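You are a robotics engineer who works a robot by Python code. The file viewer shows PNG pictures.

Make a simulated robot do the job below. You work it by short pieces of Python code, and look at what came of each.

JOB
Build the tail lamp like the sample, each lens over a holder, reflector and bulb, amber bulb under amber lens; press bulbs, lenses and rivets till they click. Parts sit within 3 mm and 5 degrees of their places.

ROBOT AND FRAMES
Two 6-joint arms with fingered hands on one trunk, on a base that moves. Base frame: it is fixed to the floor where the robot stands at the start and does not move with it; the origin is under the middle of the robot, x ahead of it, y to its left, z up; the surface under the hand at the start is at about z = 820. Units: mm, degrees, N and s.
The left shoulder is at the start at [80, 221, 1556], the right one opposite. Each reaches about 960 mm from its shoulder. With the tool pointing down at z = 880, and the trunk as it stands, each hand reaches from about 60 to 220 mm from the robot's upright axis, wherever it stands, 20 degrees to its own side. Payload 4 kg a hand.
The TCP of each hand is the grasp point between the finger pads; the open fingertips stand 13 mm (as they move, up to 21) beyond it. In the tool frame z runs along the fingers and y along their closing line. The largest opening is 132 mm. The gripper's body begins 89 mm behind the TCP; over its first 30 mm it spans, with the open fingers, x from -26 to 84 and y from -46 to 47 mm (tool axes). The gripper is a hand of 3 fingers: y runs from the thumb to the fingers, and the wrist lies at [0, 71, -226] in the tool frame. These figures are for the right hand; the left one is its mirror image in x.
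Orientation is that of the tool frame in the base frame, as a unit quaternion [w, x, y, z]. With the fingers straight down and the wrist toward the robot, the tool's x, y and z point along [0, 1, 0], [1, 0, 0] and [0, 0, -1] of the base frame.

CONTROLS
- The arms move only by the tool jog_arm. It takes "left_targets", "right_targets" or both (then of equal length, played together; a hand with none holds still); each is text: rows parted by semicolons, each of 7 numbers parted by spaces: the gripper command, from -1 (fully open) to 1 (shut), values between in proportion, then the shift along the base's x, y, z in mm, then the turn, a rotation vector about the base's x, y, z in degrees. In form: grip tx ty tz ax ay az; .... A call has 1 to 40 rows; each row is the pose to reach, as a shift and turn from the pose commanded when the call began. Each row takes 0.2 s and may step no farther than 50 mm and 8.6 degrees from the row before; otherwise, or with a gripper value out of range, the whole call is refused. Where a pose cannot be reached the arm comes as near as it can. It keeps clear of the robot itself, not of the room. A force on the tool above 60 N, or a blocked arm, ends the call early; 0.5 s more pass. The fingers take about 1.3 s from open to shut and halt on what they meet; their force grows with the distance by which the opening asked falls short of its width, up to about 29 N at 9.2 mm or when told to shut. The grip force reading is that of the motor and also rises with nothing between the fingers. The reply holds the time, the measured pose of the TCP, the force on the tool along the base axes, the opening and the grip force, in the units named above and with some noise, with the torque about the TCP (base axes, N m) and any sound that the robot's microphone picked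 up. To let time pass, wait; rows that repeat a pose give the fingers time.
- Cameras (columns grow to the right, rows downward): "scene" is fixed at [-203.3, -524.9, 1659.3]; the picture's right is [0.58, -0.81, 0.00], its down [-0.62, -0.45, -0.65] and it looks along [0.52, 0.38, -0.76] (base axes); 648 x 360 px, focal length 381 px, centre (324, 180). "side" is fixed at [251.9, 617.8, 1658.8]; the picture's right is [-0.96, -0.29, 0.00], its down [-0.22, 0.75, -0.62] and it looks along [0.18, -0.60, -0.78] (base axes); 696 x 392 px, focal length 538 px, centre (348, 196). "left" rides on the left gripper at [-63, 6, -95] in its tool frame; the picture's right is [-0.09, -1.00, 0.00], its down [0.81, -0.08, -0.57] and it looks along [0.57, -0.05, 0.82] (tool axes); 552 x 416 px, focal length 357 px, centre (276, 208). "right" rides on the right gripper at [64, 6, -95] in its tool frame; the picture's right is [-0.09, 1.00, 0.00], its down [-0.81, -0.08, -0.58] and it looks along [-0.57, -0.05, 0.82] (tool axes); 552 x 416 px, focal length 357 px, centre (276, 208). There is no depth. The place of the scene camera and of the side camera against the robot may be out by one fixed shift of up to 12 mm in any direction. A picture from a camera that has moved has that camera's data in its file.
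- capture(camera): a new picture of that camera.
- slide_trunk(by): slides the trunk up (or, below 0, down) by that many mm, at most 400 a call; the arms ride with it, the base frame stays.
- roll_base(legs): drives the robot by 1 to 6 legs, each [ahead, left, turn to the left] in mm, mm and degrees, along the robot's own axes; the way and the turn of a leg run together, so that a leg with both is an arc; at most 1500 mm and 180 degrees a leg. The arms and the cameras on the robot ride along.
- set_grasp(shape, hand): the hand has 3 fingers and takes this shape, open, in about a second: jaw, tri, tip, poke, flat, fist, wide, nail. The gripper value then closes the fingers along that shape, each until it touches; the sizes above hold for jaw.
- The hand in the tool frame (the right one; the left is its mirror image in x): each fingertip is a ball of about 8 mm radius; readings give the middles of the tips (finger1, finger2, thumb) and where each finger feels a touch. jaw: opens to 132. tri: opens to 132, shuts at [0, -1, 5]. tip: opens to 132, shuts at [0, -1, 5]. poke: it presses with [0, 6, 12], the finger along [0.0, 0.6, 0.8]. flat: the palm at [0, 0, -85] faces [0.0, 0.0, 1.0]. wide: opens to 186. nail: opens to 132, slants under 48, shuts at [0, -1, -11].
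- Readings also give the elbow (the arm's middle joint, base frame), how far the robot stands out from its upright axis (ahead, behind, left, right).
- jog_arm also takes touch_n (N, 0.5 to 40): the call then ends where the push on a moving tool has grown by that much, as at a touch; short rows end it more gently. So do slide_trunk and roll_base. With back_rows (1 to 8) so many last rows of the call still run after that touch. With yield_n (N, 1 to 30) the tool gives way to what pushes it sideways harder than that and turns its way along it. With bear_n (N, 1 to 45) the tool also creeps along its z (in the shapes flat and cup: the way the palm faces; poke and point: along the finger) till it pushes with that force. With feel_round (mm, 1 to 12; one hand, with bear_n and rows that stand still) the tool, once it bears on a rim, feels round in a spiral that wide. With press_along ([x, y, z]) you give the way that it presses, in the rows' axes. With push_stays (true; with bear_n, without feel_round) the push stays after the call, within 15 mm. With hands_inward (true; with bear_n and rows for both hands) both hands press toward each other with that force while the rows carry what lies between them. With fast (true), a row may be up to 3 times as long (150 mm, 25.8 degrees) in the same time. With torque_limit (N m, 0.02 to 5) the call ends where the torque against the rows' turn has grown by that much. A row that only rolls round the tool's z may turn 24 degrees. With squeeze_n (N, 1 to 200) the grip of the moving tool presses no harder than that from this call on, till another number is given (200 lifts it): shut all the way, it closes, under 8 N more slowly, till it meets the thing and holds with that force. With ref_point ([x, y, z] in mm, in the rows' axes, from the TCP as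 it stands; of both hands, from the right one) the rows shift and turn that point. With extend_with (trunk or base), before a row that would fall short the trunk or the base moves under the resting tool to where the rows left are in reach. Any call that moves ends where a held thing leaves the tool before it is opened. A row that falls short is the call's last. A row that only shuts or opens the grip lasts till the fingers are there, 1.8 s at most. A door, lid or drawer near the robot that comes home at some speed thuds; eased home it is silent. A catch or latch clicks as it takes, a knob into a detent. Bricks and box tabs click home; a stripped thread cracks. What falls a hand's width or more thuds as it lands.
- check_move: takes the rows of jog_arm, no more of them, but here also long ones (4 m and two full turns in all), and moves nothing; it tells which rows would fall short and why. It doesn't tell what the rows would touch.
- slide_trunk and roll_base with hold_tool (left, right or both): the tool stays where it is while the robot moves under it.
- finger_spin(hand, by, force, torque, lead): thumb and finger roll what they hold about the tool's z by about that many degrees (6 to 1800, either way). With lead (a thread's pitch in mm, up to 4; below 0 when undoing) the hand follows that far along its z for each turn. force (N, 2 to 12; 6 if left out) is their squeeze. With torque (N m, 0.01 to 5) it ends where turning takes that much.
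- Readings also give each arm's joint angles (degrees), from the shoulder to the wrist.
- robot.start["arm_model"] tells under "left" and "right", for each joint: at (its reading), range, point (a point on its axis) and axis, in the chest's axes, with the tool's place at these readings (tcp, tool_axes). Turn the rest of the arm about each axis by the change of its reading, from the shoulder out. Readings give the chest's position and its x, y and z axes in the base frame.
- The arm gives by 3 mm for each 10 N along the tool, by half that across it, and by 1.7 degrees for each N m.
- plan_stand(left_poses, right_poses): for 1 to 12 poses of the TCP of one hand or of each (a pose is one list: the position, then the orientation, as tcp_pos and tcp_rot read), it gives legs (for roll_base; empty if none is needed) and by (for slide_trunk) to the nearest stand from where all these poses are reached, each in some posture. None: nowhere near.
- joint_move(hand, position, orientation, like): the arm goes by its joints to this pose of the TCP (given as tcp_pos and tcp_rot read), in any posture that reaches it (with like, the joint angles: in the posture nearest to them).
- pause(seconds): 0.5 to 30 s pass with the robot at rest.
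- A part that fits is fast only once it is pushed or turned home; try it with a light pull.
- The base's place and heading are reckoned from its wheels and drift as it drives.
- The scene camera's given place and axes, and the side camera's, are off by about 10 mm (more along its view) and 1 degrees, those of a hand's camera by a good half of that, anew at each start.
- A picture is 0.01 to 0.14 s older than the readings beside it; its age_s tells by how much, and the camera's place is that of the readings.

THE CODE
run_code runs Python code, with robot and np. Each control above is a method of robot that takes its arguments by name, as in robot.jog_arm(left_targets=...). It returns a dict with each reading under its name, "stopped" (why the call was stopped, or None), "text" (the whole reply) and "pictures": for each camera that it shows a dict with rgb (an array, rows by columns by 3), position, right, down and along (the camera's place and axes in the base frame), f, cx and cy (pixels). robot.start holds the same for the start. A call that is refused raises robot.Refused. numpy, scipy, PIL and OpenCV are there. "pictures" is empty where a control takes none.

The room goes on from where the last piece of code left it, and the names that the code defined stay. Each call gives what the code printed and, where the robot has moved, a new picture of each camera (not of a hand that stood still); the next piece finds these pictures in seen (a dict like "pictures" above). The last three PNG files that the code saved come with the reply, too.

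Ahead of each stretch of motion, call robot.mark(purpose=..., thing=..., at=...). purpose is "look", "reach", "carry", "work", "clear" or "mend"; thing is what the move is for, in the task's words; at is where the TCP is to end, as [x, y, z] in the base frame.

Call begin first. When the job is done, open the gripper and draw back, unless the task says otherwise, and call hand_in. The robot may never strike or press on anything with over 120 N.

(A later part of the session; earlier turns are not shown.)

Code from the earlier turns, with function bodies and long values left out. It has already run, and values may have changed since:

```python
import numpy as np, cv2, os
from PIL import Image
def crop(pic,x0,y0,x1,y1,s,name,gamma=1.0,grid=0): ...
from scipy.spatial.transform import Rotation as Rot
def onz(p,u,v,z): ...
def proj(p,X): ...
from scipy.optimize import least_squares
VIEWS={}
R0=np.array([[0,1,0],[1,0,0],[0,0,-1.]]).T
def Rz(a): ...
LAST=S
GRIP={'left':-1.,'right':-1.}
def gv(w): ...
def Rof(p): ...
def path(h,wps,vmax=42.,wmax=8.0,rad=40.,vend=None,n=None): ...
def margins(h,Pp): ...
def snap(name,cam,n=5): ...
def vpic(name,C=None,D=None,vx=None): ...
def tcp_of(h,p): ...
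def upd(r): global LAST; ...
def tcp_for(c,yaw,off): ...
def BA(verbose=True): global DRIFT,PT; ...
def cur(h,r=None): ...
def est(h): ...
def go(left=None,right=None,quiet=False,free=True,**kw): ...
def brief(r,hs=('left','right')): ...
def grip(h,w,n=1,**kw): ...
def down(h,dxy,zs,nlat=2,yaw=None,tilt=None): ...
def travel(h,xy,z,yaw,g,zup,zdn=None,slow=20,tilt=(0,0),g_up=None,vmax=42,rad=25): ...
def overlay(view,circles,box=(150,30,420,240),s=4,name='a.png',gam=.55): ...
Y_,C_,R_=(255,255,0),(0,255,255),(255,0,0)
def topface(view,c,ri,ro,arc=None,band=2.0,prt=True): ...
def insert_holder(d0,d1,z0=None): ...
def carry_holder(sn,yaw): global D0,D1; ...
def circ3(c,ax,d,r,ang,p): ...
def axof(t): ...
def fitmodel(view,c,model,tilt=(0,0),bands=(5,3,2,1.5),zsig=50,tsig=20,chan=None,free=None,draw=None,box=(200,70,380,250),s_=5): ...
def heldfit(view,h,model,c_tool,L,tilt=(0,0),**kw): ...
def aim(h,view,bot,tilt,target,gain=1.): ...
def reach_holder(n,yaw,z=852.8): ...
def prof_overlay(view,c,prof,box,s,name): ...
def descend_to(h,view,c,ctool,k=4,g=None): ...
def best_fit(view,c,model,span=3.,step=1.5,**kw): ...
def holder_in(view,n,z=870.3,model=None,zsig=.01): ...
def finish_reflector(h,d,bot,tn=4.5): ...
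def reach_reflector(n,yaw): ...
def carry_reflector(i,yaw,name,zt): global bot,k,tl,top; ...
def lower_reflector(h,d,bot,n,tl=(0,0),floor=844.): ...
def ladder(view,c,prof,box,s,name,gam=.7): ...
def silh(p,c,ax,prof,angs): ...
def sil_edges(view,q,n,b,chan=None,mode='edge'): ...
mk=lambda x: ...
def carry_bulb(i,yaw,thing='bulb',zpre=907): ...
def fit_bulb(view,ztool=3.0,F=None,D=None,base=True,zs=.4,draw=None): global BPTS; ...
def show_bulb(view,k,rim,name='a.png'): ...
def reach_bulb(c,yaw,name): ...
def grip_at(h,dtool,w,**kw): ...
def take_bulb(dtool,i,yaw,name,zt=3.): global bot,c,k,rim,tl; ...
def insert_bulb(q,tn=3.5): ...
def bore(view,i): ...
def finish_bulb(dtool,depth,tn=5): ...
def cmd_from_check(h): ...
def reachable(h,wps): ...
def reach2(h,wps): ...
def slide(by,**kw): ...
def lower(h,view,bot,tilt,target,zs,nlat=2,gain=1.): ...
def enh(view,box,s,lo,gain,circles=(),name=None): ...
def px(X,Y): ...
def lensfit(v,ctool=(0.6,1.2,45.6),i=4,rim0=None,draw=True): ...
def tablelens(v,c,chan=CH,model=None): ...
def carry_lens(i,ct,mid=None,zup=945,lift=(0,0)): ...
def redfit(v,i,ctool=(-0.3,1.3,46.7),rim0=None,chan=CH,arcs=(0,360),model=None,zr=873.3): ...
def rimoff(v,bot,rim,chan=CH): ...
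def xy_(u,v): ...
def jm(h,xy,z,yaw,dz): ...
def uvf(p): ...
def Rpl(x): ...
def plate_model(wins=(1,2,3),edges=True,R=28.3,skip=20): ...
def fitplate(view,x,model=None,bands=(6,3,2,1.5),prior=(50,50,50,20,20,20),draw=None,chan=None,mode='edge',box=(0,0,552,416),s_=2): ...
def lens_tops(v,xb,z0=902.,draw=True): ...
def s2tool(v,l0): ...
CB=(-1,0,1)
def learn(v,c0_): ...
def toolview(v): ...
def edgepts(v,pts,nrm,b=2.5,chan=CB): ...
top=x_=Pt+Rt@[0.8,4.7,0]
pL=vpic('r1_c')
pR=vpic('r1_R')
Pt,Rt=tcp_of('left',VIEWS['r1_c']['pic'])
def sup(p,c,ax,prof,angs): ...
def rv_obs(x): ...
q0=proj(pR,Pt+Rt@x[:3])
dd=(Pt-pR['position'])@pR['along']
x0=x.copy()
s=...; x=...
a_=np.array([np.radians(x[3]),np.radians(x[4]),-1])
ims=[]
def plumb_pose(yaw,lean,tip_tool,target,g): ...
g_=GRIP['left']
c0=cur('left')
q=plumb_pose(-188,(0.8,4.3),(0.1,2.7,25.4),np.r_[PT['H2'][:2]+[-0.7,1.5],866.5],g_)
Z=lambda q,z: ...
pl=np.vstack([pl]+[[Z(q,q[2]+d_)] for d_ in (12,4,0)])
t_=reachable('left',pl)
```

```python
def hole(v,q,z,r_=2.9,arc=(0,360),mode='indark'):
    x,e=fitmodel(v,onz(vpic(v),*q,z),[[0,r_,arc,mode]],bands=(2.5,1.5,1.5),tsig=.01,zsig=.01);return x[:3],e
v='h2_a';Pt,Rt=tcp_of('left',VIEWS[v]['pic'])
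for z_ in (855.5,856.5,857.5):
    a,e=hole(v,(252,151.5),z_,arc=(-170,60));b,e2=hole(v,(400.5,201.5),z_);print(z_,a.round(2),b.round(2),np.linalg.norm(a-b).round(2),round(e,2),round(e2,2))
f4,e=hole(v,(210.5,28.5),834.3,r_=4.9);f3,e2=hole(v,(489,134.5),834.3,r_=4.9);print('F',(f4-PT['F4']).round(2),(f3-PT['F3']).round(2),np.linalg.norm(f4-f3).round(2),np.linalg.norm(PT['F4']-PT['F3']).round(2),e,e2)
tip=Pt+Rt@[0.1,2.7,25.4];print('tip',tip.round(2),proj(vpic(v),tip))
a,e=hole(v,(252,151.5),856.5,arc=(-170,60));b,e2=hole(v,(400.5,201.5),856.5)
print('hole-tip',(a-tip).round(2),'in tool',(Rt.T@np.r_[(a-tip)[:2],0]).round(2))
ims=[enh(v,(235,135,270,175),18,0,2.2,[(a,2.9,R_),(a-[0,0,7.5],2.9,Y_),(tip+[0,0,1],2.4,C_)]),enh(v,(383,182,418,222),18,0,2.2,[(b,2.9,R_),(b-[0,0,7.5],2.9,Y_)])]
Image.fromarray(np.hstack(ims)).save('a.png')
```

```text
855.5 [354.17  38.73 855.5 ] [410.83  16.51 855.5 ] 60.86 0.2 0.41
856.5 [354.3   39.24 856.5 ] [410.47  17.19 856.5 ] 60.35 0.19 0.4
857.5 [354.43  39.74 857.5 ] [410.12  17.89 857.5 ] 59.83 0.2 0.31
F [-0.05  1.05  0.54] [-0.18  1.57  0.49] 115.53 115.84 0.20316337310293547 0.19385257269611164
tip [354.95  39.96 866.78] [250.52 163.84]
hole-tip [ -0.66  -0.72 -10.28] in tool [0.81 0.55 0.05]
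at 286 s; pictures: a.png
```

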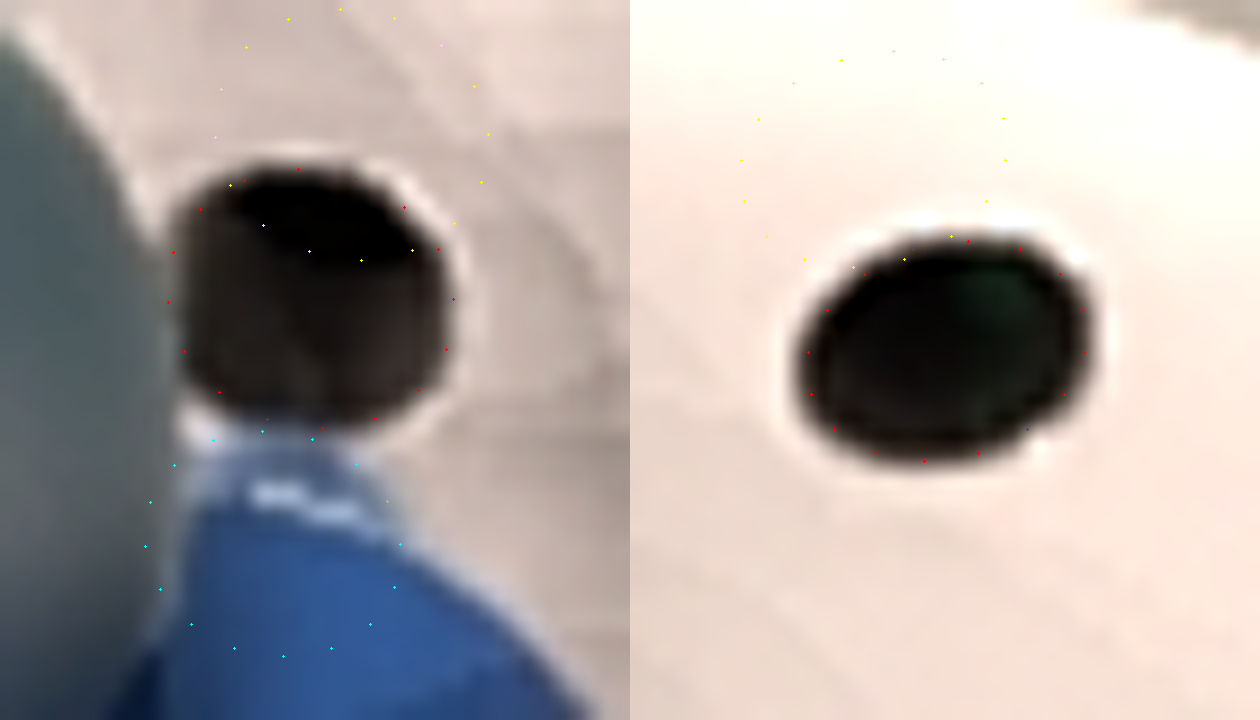

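```python
def tv(v,Rt0=None):
    """the view's calibrated camera, with the TCP at the origin and base axes (hand turn Rt0 held fixed)"""
    p,Pt,Rt=toolview(v);R=Rt if Rt0 is None else Rt0;q=dict(p);q['position']=R@p['position']
    for k in ('right','down','along'):q[k]=R@p[k]
    return q,Pt,Rt
def rel(v,X,Rt0):
    Pt,Rt=tcp_of(VIEWS[v]['cam'],VIEWS[v]['pic']);return Rt0@(Rt.T@(np.array(X)-Pt))
Rt0=Rt.copy();a,e=hole('h2_a',(252,151.5),857.15,arc=(-170,60));b,e=hole('h2_a',(400.5,201.5),857.15)
a0,b0=rel('h2_a',a,Rt0),rel('h2_a',b,Rt0);tip0=Rt0@[0.1,2.7,25.4];print((a0-tip0).round(2))
c0=cur('left');gap=tip0[2]-a0[2]
pl=down('left',(a0-tip0)[:2],c0[2]-np.array([2.5,5.5,gap-1.8]),nlat=1)
r=go(left=pl,touch_n=3,free=False)
snap('h2_b','left',10);v='h2_b';Pt,Rt=tcp_of('left',VIEWS[v]['pic'])
zb=Pt[2]+a0[2]+gap-1.8
qb=proj(vpic(v),np.r_[Pt[:2]+(b0-a0+tip0)[:2],zb]);b,e=hole(v,qb,zb,r_=3.0)
qa=proj(vpic(v),np.r_[Pt[:2]+tip0[:2],zb]);a,e2=hole(v,qa,zb,r_=3.0,arc=(-85,25))
print('by the far hole',(rel(v,b,Rt0)-b0+a0-tip0).round(2),round(e,2),'by its own rim',(rel(v,a,Rt0)-tip0).round(2),round(e2,2))
tip=Pt+Rt@[0.1,2.7,25.4]
ims=[enh(v,(235,140,270,180),18,0,2.2,[(a,3.0,R_),(tip+[0,0,1],2.4,C_)]),enh(v,(int(qb[0])-17,int(qb[1])-20,int(qb[0])+18,int(qb[1])+20),18,0,2.2,[(b,3.0,R_)])]
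Image.fromarray(np.hstack(ims)).save('a.png')
```

```text
[-0.57 -0.4  -9.63]
t=287.6 stopped=None
  left est [ 359.    39.5  882.7 -188.1   -0.4    4.1] cmd [358.2  38.8 883.9] F [0.0, -0.4, 0.5] T [-0.01, 0.03, 0.04] w 8.2 gf 7.2
   > left_touch: [[-6.0, 7.6, 4.2], [5.7, 8.1, 4.0], [0.0, -3.7, 3.5]]
by the far hole [-0.68 -1.22 -1.76] 0.14 by its own rim [-0.7   0.04 -1.8 ] 0.24
at 288 s; pictures: scene, left, side, a.png
```

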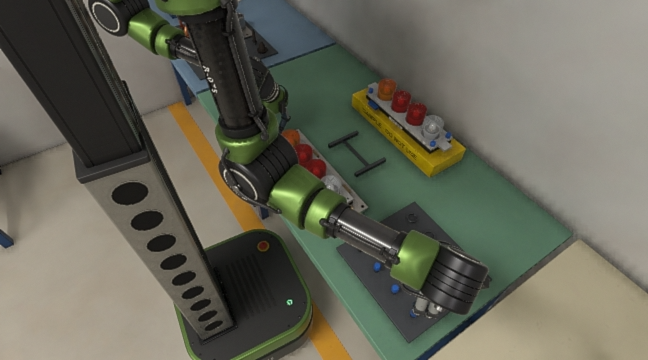

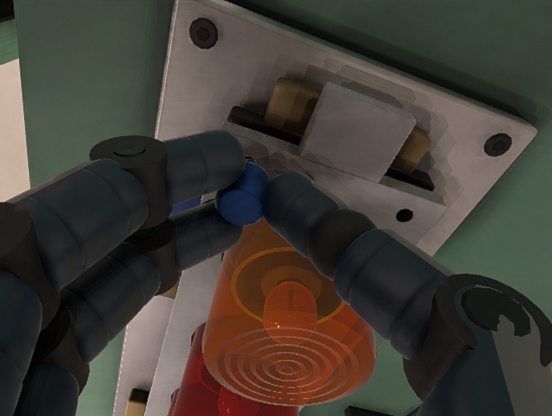

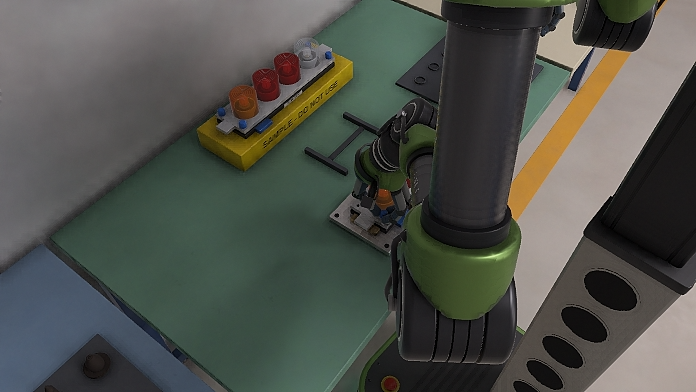

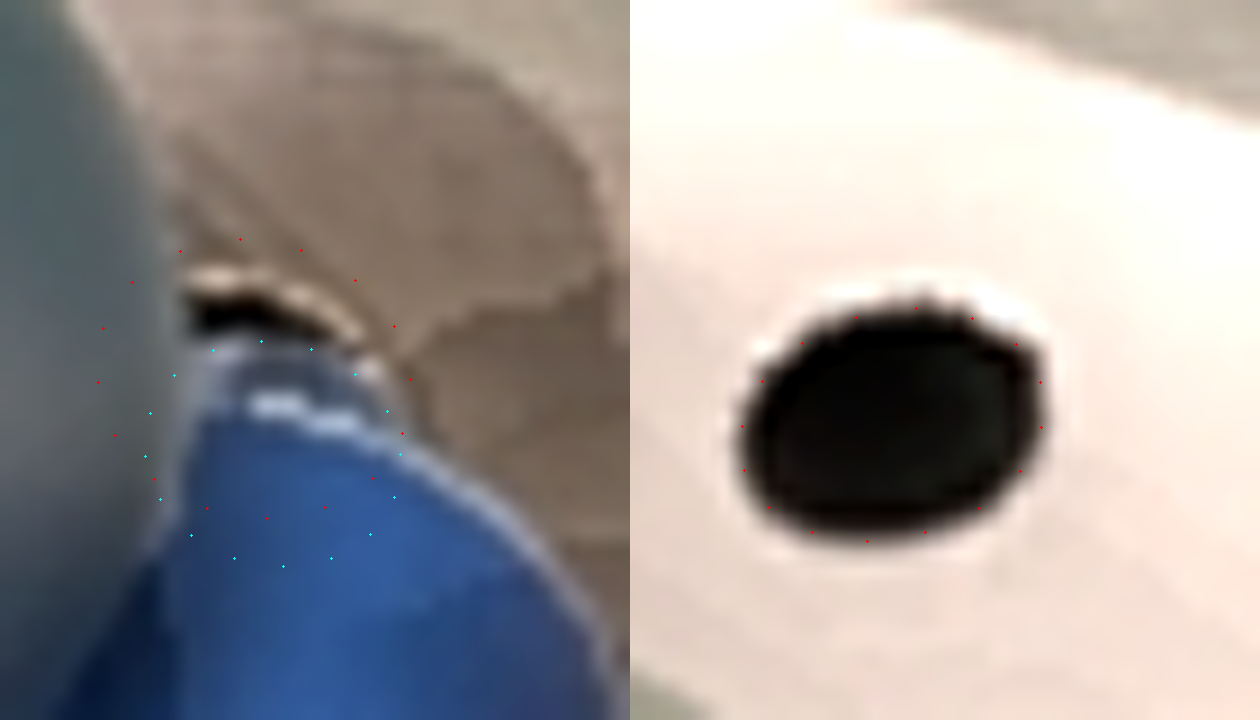

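```python
def blob(v,X,r_):
    p=vpic(v);x,e=best_fit(v,X,[[0,r_,(0,360),'indark']],span=1,step=1,tsig=.01,zsig=.01);x,e=fitmodel(v,x[:3],[[0,r_,(0,360),'indark']],bands=(1.5,1.5),tsig=.01,zsig=.01);return proj(p,x[:3]),x[:3],e
def track(v0,v1,marks,Rt0,guess):
    """hand's move from view v0 to v1, from round marks [(point in v0's frame, radius)]"""
    q0,P0,_=tv(v0,Rt0);q1,P1,R1=tv(v1,Rt0);X=[];Q=[]
    for m,r_ in marks:
        _,m0,e0=blob(v0,m,r_);X.append(rel(v0,m0,Rt0));px_,_,e1=blob(v1,P1+R1@Rt0.T@(X[-1]-guess),r_);Q.append(px_)
    X=np.array(X);Q=np.array(Q)
    s=least_squares(lambda d:np.r_[(proj(q1,(X-d[:3])@Rz(d[3]).T)-Q).ravel(),d[3]/.5],np.r_[guess,0])
    print('move',s.x.round(2),'res',s.fun.round(2));return s.x[:3]
marks=[(PT['F4']+[-.1,1.5,1.1],4.9),(PT['F3']+[-.3,2.,1.1],4.9),(np.array([410.25,17.65,857.15]),3.0)]
mv=track('h2_a','h2_b',marks,Rt0,np.array([0.1,0.6,-8.]))
print('hole - tip',(a0-mv-tip0).round(2))
```

```text
move [ 0.43 -0.   -8.83 -0.03] res [-0.05  0.04  0.05  0.1  -0.   -0.14 -0.06]
hole - tip [-1.01 -0.39 -0.8 ]
at 288 s; pictures: none, as the robot has not moved
```

```python
c0=cur('left');d=(a0-mv-tip0)
r=go(left=down('left',d[:2],c0[2]-np.array([0.]),nlat=1),free=False)
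snap('h2_c','left',10)
mv=track('h2_a','h2_c',marks,Rt0,mv+np.r_[d[:2],0]);print('hole - tip',(a0-mv-tip0).round(2))
enh('h2_c',(230,140,280,185),18,0,2.2,name='a.png');pass
```

```text
t=288.2 stopped=None
  left est [ 356.8   38.7  883.3 -188.1   -0.5    4.1] cmd [357.2  38.4 883.9] F [-1.7, -0.1, -1.1] T [0.03, 0.0, 0.01] w 8.2 gf 7.3
   > left_touch: [[-6.6, 6.5, 4.2], [5.9, 8.0, 4.5], [-1.0, -3.7, 3.7]]
move [-0.84 -0.47 -8.35 -0.  ] res [-0.    0.04  0.13  0.07 -0.12 -0.11 -0.01]
hole - tip [ 0.27  0.07 -1.28]
at 288 s; pictures: scene, side, a.png
```

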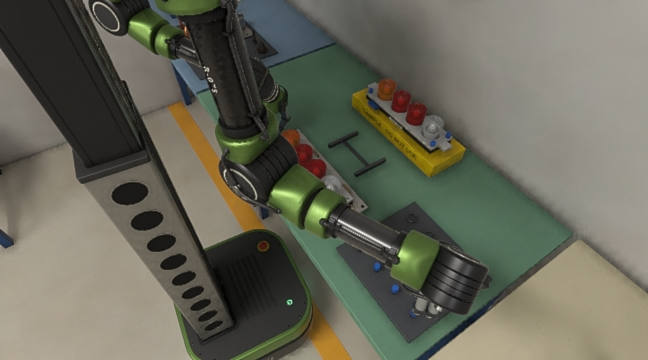

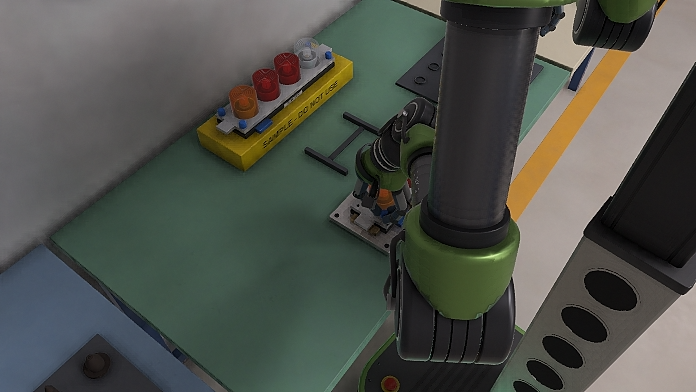

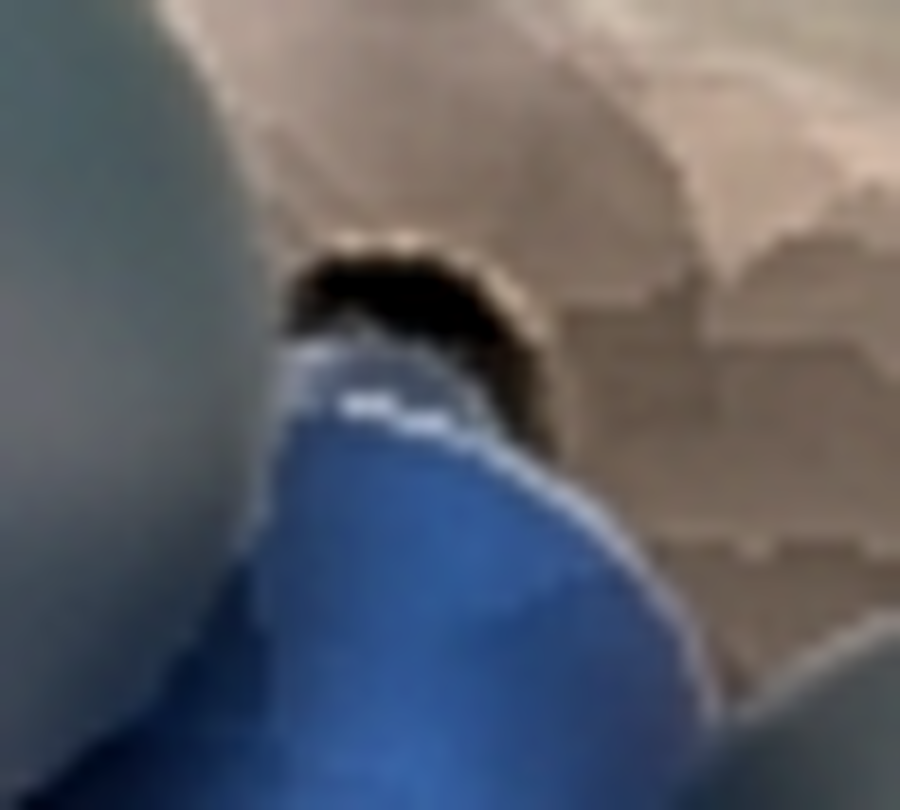

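```python
robot.mark(purpose='work',thing='rivet',at=[357,38,870])
c0=cur('left');pl=down('left',(0.15,0.05),c0[2]-np.array([1,2.2,3.6,5.4,7.2,9,10.6,12,13.2,14.4,15.6]),nlat=1)
r=go(left=pl,touch_n=5,free=False)
snap('h2_d','left',10)
mv2=track('h2_a','h2_d',marks,Rt0,mv+np.r_[0,0,est('left')[2]-883.5]);print('hole - tip',(a0-mv2-tip0).round(2))
enh('h2_d',(190,120,310,240),8,0,2.2,name='a.png');pass
```

```text
t=291.1 stopped=stopped in row 11 (left hand): the force on the tool changed by as much as was asked; the commanded pose now lies on the row's line, as far along as the tool got
  left est [ 357.6   38.8  870.9 -188.    -0.3    4. ] cmd [357.6  38.8 870.9] F [0.8, -0.5, 1.2] T [0.02, -0.03, -0.01] w 8.4 gf 6.7
   > left_touch: [[-6.5, 7.6, 3.9], [6.6, 8.6, 4.4], [-0.8, -4.8, 5.9]]
   > stopped in row 11 (left hand): the force on the tool changed by as much as was asked; the commanded pose now lies on the row's line, as far along as the tool got
move [ -0.99  -1.27 -20.99   0.02] res [ 0.09 -0.02  0.06 -0.15 -0.15  0.17  0.04]
hole - tip [ 0.42  0.88 11.37]
at 291 s; pictures: scene, left, side, a.png
```

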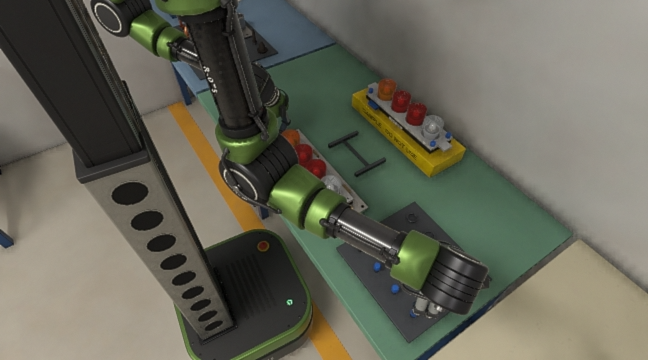

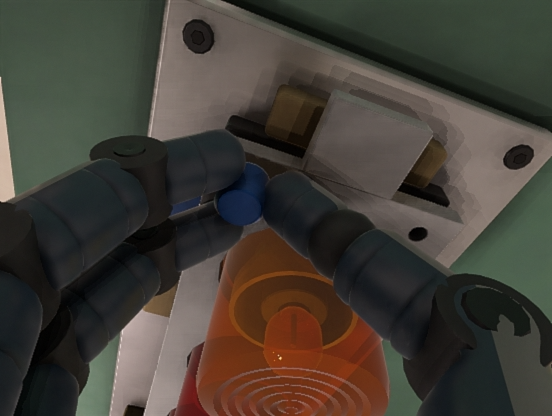

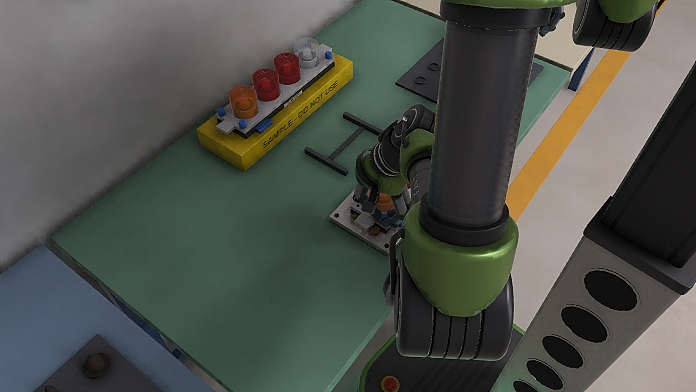

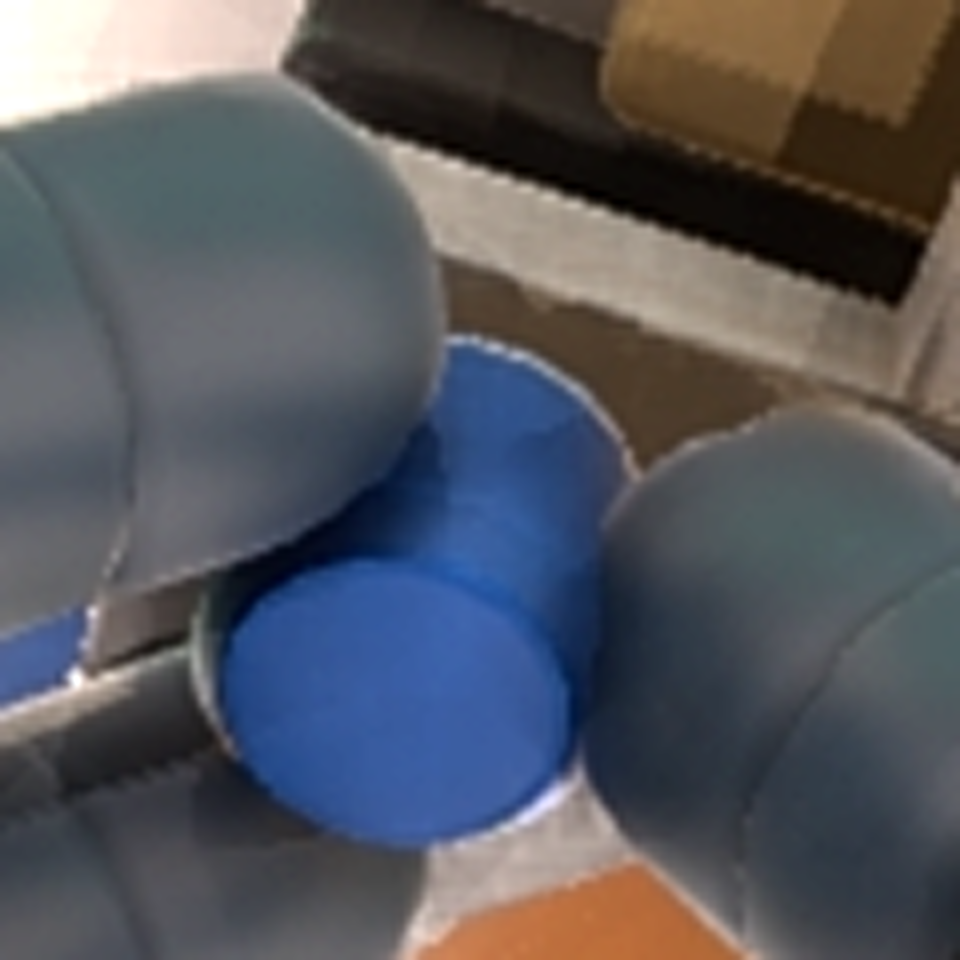

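```python
c0=cur('left');pl=down('left',(0.2,0.4),c0[2]-np.array([1,2,3,4,5]),nlat=2)
r=go(left=pl,touch_n=10,free=False)
snap('h2_e','left',10)
mv3=track('h2_a','h2_e',marks,Rt0,mv2+np.r_[0,0,-1]);print('hole - tip',(a0-mv3-tip0).round(2))
enh('h2_e',(190,120,310,240),8,0,2.2,name='a.png');pass
```

```text
t=292.9 stopped=stopped in row 5 (left hand): the force on the tool changed by as much as was asked; the commanded pose now lies on the row's line, as far along as the tool got
  left est [ 357.8   38.8  870.6 -188.    -0.3    4. ] cmd [357.8  38.8 870.6] F [1.3, -0.5, 1.9] T [-0.02, -0.04, -0.01] w 8.9 gf 7.0
   > left_touch: [[-6.6, 8.1, 4.6], [5.5, 8.0, 3.7], [-1.6, -5.9, 6.8]]
   > stopped in row 5 (left hand): the force on the tool changed by as much as was asked; the commanded pose now lies on the row's line, as far along as the tool got
move [ -0.77  -1.31 -21.22   0.03] res [ 0.09 -0.03  0.04 -0.15 -0.13  0.17  0.06]
hole - tip [ 0.2   0.92 11.59]
at 293 s; pictures: scene, side, a.png
```

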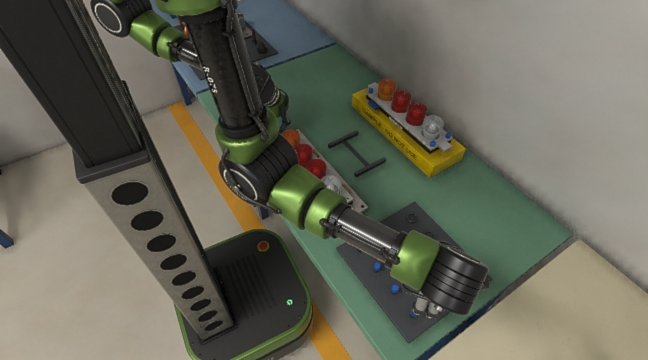

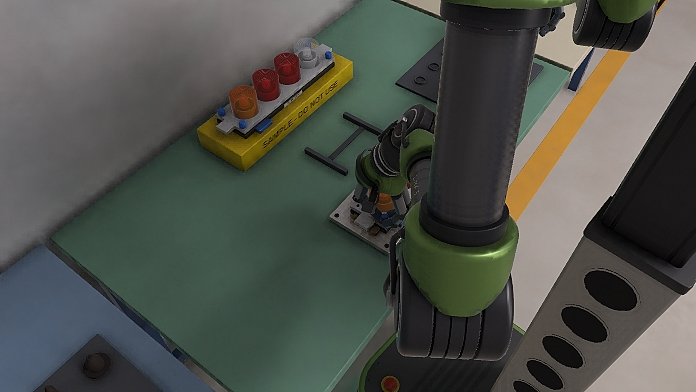

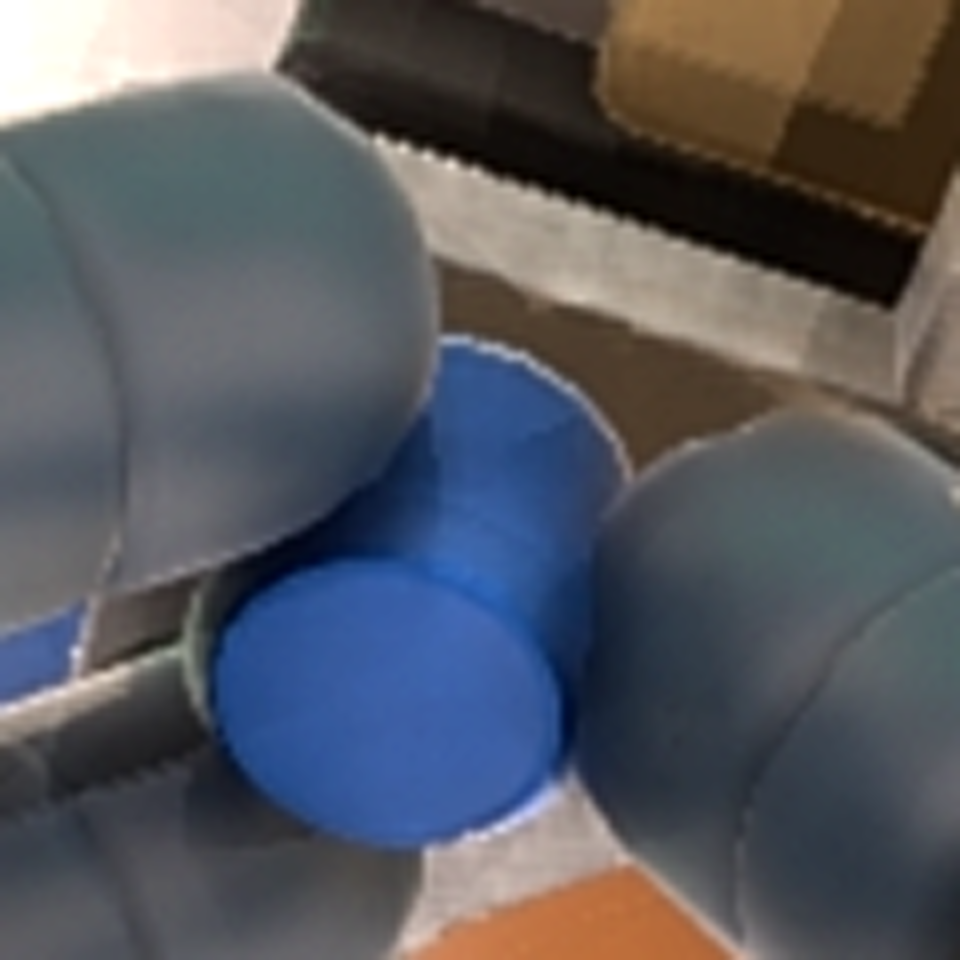

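```python
def thumb_over(h,yr,w=13.,xr=0.):
    """open a little and hop the thumb tip over the head that lay at (xr,yr) in the tool frame"""
    c0=cur(h);sh=(Rof(c0)@[xr,yr+w/2+9.1,0])[:2];g=gv(w)
    return np.array([np.r_[c0[:2]+f*sh,c0[2]+dz,c0[3:6],g] for f,dz in ((0,4),(0.03,12),(.35,17.5),(.8,18),(1,16.5))])
r=grip('left',13,quiet=True)
pl=thumb_over('left',3.7,xr=0.2)
r=go(left=pl,free=False)
snap('h2_f','left',6);print(LAST['left_fingertips'])
v='h2_f';mv4=track('h2_a',v,marks[:2],Rt0,mv3+pl[-1,:3]-[357.8,38.8,870.6])
Pt,Rt=tcp_of('left',VIEWS[v]['pic']);th=Rt0@np.array(LAST['left_fingertips'][2])
print('rivet top - thumb centre',(a0-mv4+[0,0,13.8]-th).round(2))
```

```text
t=295.1 stopped=None
  left est [ 339.3   42.2  886.4 -188.1   -0.4    4.1] cmd [338.7  41.3 887.1] F [0.6, 0.7, 0.0] T [-0.03, 0.02, -0.01] w 14.3 gf 0.1
[[-12.0, 14.2, 5.2], [12.0, 13.1, 4.7], [0.0, -14.8, 3.8]]
move [-20.47   2.13  -5.24   0.03] res [ 0.01 -0.02 -0.01  0.02  0.05]
rivet top - thumb centre [  1.07  -0.31 -10.93]
at 295 s; pictures: scene, left, side
```

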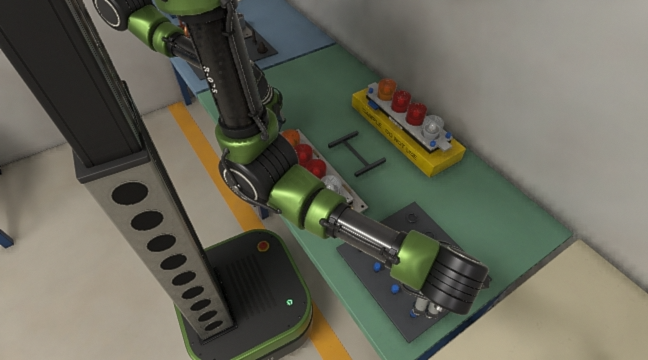

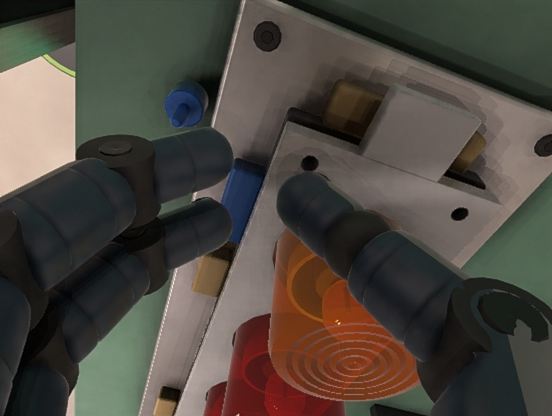

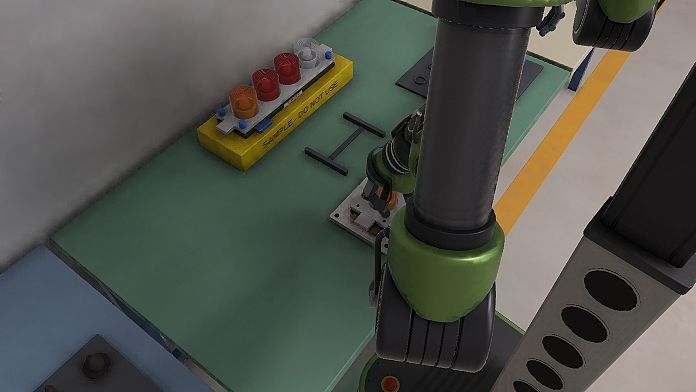

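```python
print(r['text'][-900:])
v='h2_f';p=vpic(v)
crop(VIEWS[v]['pic'],140,60,240,150,9,'a.png',gamma=.7,grid=10)
x,e=best_fit(v,onz(p,186,104,835.2),[[0,7.4,(100,260),'inbright']],span=1.5,step=1.5,tsig=.01,zsig=.01,chan=CB);print('underside centre',x[:3].round(1),uvf(x[:3]),e)
print('stem tip by px',[uvf(onz(p,179.5,120,z_)) for z_ in (845,847.7,850)])
print('table edge',uvf(onz(p,76,20,822)),uvf(onz(p,75,140,822)),'fixture edge',uvf(onz(p,225,90,833)),uvf(onz(p,243,2,833)))
for nm,q in (('H2',(310,163)),('H1',(460,213.5))):
    a,e=hole(v,q,857.15,r_=3.0);print(nm,(a-PT[nm]).round(2))
for nm,q in (('F4',(266,37)),('F3',(545,146))):
    a,e=hole(v,q,834.9,r_=4.9,arc=(0,360));print(nm,(a-PT[nm]).round(2))
print(robot.start.keys());print([m for m in dir(robot) if not m.startswith('_')])
```

```text
_shape: jaw
left_fingertips: [[-12.0, 14.2, 5.2], [12.0, 13.1, 4.7], [0.0, -14.8, 3.8]]
left_joint angles: [-56.3, -30.1, 0.0, 109.7, -36.6, -72.6, -94.6]
left_elbow: [248.1, 380.9, 1214.2]
right_tcp_pos: [138.1, -523.3, 937.9]
right_tcp_rot: [-0.002, 0.819, -0.573, 0.001]
right_ft_force: [0.0, -0.8, 0.1]
right_wrist_torque: [0.01, -0.01, -0.02]
right_width: 28.4
right_gripper_force: 0.2
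right_shape: jaw
right_fingertips: [[11.8, 23.1, 4.4], [-13.0, 23.3, 5.0], [0.5, -23.7, 5.6]]
right_joint angles: [60.7, 0.3, 0.0, 92.7, 39.1, -104.1, 77.6]
right_elbow: [59.8, -203.0, 1184.5]
left joints allow a turn about the tool's z of: [50.0, -70.0]
trunk travel left (down, up): [-811.0, 29.0]
robot x, y, heading: [94.5, 68.3, -27.4]
stands out: [385.0, 290.0, 427.0, 620.0]
chest position: [93.3, 67.8, 1558.8]
chest axes: [[0.8854, -0.4648, -0.0008], [0.4648, 0.8854, 0.0005], [0.0005, -0.0008, 1.0]]
underside centre [306.6  52.6 835.2] [265.8 161.7 835.2] 0.15784866538276202
stem tip by px [array([266.7, 161.2, 845. ]), array([267.3, 162.6, 847.7]), array([267.7, 163.8, 850. ])]
table edge [218.1 175.1 822. ] [217.9 122.3 822. ] fixture edge [278.8 173.3 833. ] [277.3 203.6 833. ]
H2 [0.14 2.31 8.77]
H1 [0.46 2.64 8.75]
F4 [0.45 1.63 1.14]
F3 [-0.07  2.34  1.09]
dict_keys(['stopped', 'text', 'clock', 'left_tcp_pos', 'left_tcp_rot', 'left_ft_force', 'left_wrist_torque', 'left_width', 'left_gripper_force', 'left_shape', 'left_fingertips', 'left_joint angles', 'left_elbow', 'right_tcp_pos', 'right_tcp_rot', 'right_ft_force', 'right_wrist_torque', 'right_width', 'right_gripper_force', 'right_shape', 'right_fingertips', 'right_joint angles', 'right_elbow', 'trunk travel left (down, up)', 'robot x, y, heading', 'stands out', 'chest position', 'chest axes', 'pictures', 'arm_model'])
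['Refused', 'start']
at 295 s; pictures: a.png
```

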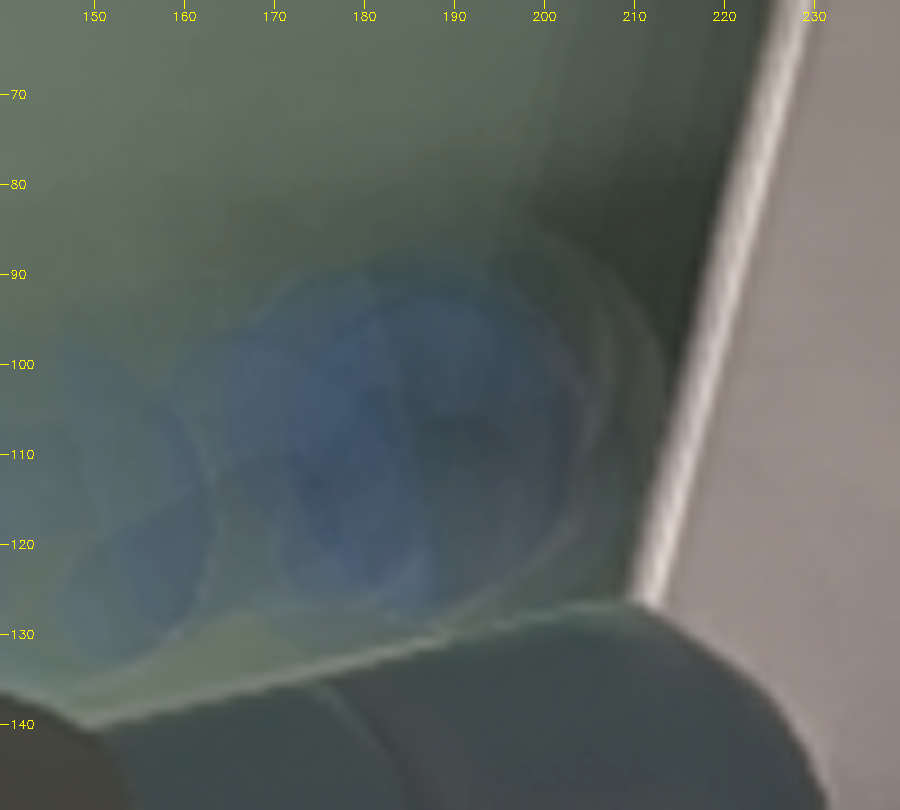

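```python
ims=[]
for i in range(6):
    r_=robot.capture(camera='left');p_=r_['pictures']['left'];print(r_.get('clock'),p_.get('age_s'))
    ims.append(cv2.resize((255*(p_['rgb'][40:170,60:240]/255.)**.7).astype(np.uint8),None,fx=2.5,fy=2.5,interpolation=cv2.INTER_CUBIC))
Image.fromarray(np.vstack([np.hstack(ims[:3]),np.hstack(ims[3:])])).save('a.png')
Image.fromarray(cv2.resize(p_['rgb'],None,fx=2,fy=2,interpolation=cv2.INTER_CUBIC)).save('b.png');print(r_['text'][:300])
```

```text
None 0.095
None 0.095
None 0.095
None 0.095
None 0.095
None 0.095
taken
at 296 s; pictures: a.png, b.png
```

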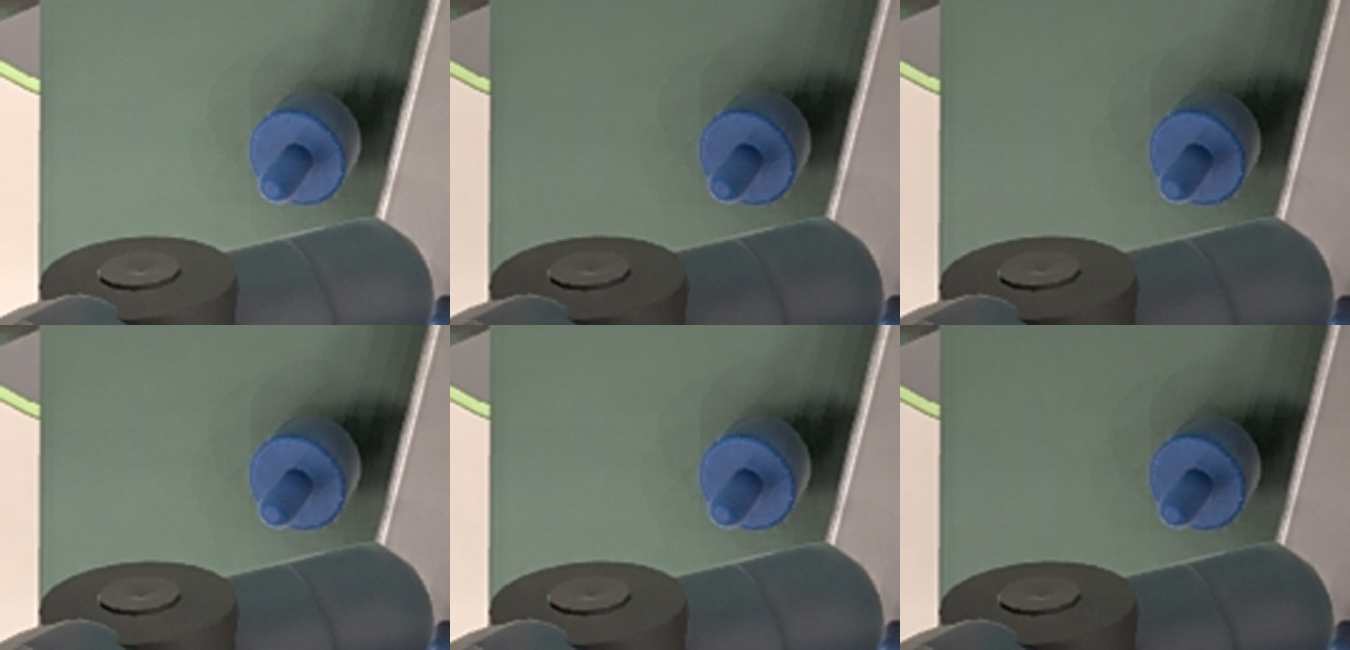

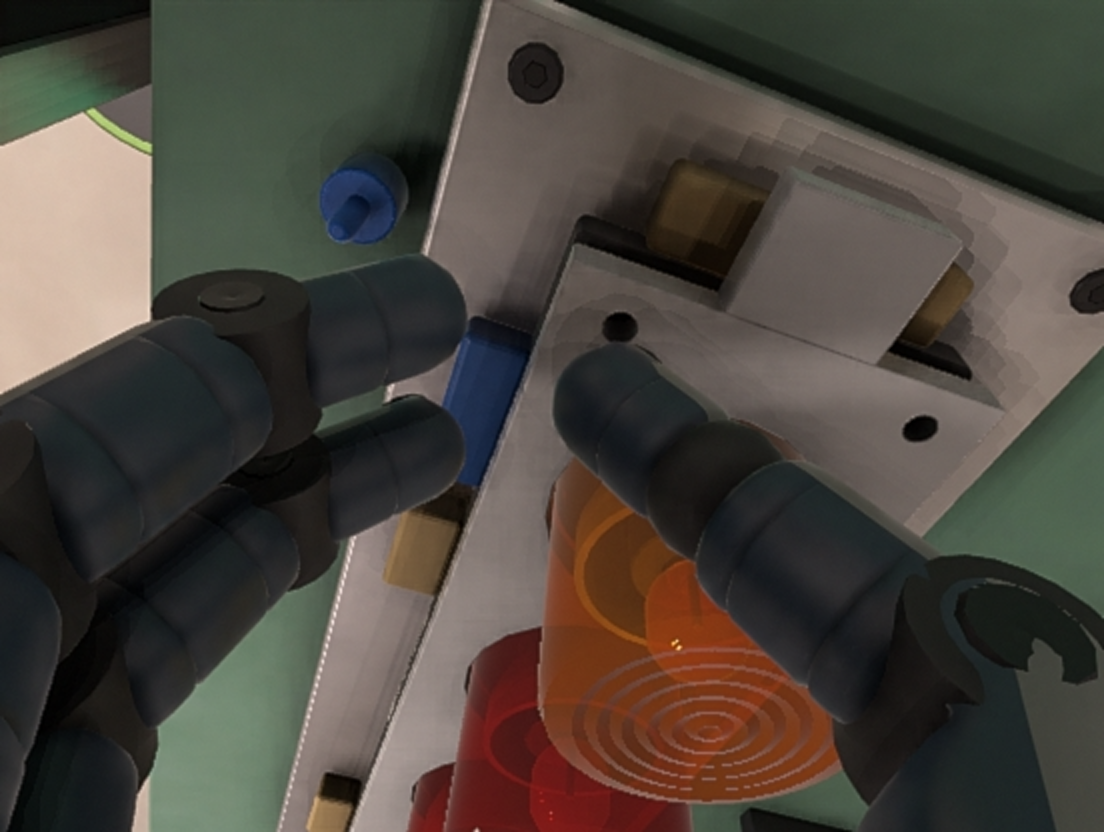

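```python
robot.mark(purpose='reach',thing='rivet',at=[138,-523,857])
r=robot.set_grasp(shape='tip',hand='right');upd(r);GRIP['right']=-1.;brief(r,['right']);print(r['right_fingertips'],r['right_shape'])
p_=robot.capture(camera='right')['pictures']['right'];Image.fromarray(cv2.resize(p_['rgb'],None,fx=2,fy=2,interpolation=cv2.INTER_CUBIC)).save('a.png')
for g in (0,0.5,1): print(robot.check_move(right_targets='%.2f 0 0 0 0 0 0'%g)['text'])
```

```text
t=296.4 stopped=None
  right est [ 138.7 -522.8  937.9 -159.9    0.1   -0.1] cmd [ 139.7 -523.1  939. ] F [0.4, 0.2, -0.4] T [-0.01, -0.03, 0.03] w 130.5 gf 0.2
[[12.2, 72.4, 6.0], [-11.9, 72.7, 4.6], [-0.3, -74.6, 5.2]] tip
every row is in reach
right fingertips at the last pose, as now bent (base frame): [[75.0, -559.0, 932.0], [67.0, -536.0, 933.0], [208.0, -497.0, 934.0]]
every row is in reach
right fingertips at the last pose, as now bent (base frame): [[75.0, -559.0, 932.0], [67.0, -536.0, 933.0], [208.0, -497.0, 934.0]]
every row is in reach
right fingertips at the last pose, as now bent (base frame): [[75.0, -559.0, 932.0], [67.0, -536.0, 933.0], [208.0, -497.0, 934.0]]
at 296 s; pictures: scene, right, side, a.png
```

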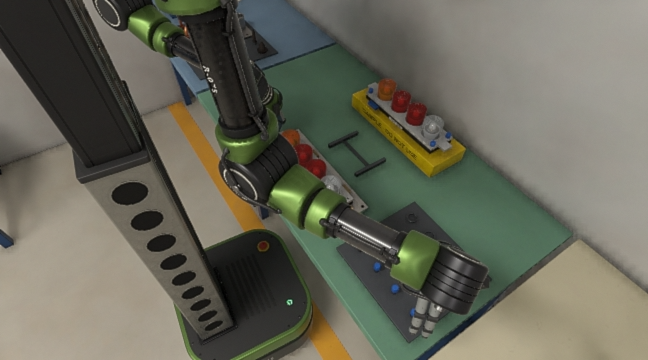

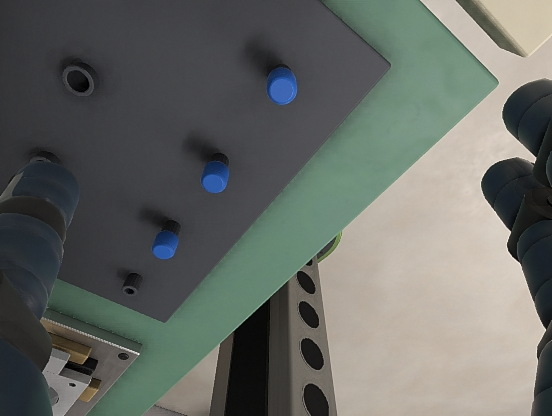

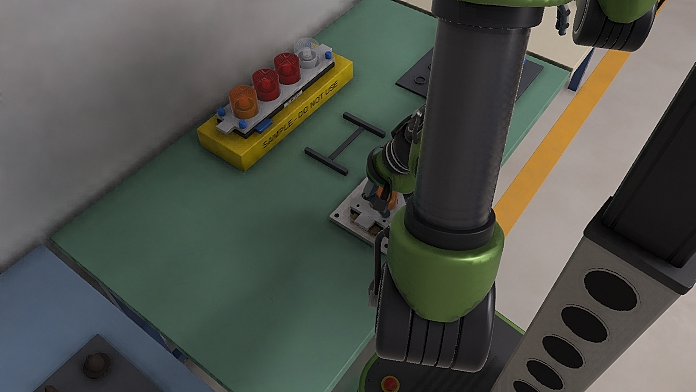

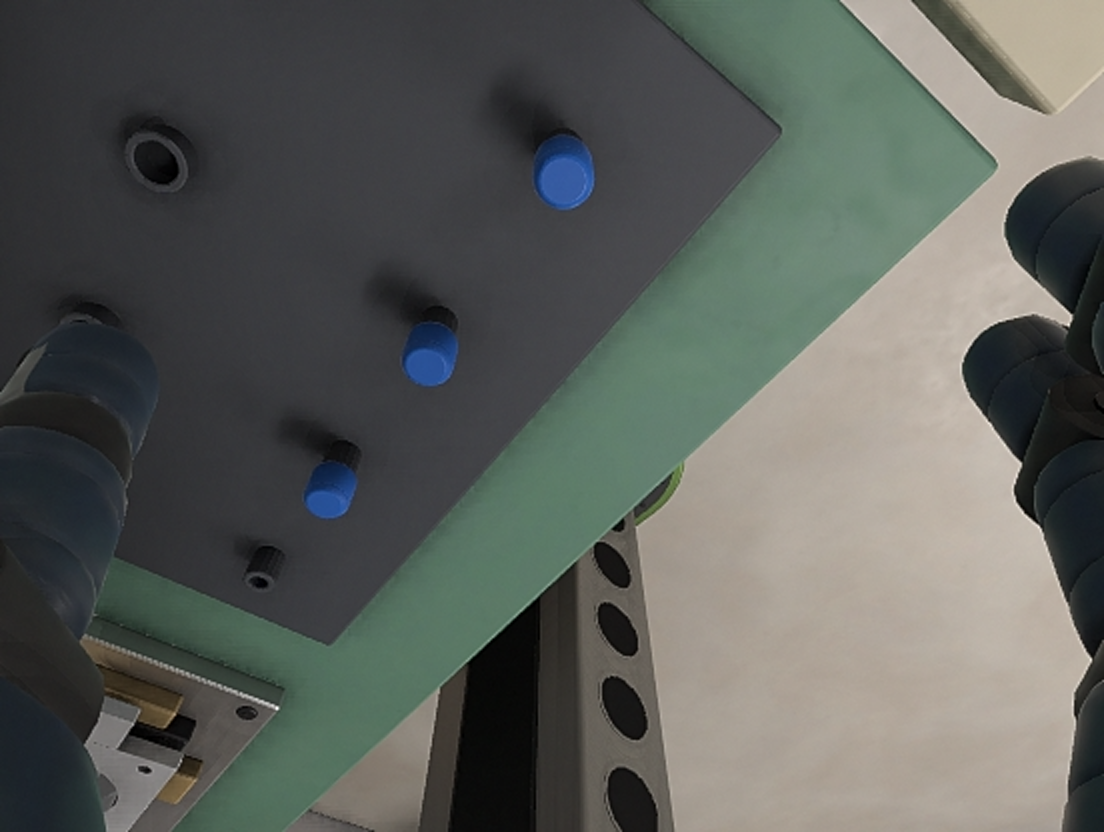

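```python
snap('r4_0','right',6);v='r4_0';p=vpic(v)
RT=[[0,5.95,(0,360),'inbright']]
for nm,q in (('r4',(282,88.5)),('r3t',(214.5,183)),('r2t',(163.5,251.5))):
    x,e=best_fit(v,onz(p,*q,855.1),RT,span=1,step=1,tsig=.01,zsig=.01,chan=(1,1,0));print(nm,x[:3].round(2),(x[:3]-PT[nm]).round(1),round(e,2))
    if nm=='r4': r4t=x[:3].copy()
c0=cur('right');yaw=-160;Pt,Rt=tcp_of('right',VIEWS[v]['pic'])
tg=tcp_for(r4t,yaw,(0,3.8))+(c0-est('right'))[:2]*0.5;print(tg,Pt)
pl=np.array([np.r_[c0[:2]+(tg-c0[:2])*f,z_,yaw,0,0,gv(w)] for f,z_,w in ((.2,933,112),(.5,920,92),(.8,903,72),(1,887,52),(1,874,36),(1,866,34),(1,860.5,34),(1,858,34))])
t_=reachable('right',pl);print(t_)
if t_=='ok':
    r=go(right=pl);print(LAST['right_fingertips'])
    snap('r4_a','right',8);crop(VIEWS['r4_a']['pic'],160,100,440,310,4,'a.png',gamma=.7,grid=20)
```

```text
r4 [ 138.67 -523.17  855.1 ] [0.5 0.1 6.1] 0.24
r3t [ 161.93 -463.02  855.1 ] [ 0.8  0.7 -0. ] 0.32
r2t [ 185.44 -403.53  855.1 ] [ 0.3  0.7 -0. ] 0.27
[ 142.75 -522.02] [ 139.09 -522.48  937.94]
ok
t=298.6 stopped=None
  right est [ 141.6 -522.2  857.5 -159.9    0.1   -0.2] cmd [ 142.5 -522.1  857.9] F [-0.3, -0.4, 1.4] T [0.0, 0.0, -0.01] w 34.5 gf 0.1
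[[12.0, 25.0, 6.0], [-12.1, 25.4, 5.9], [-0.3, -25.4, 4.2]]
at 299 s; pictures: scene, right, side, a.png
```

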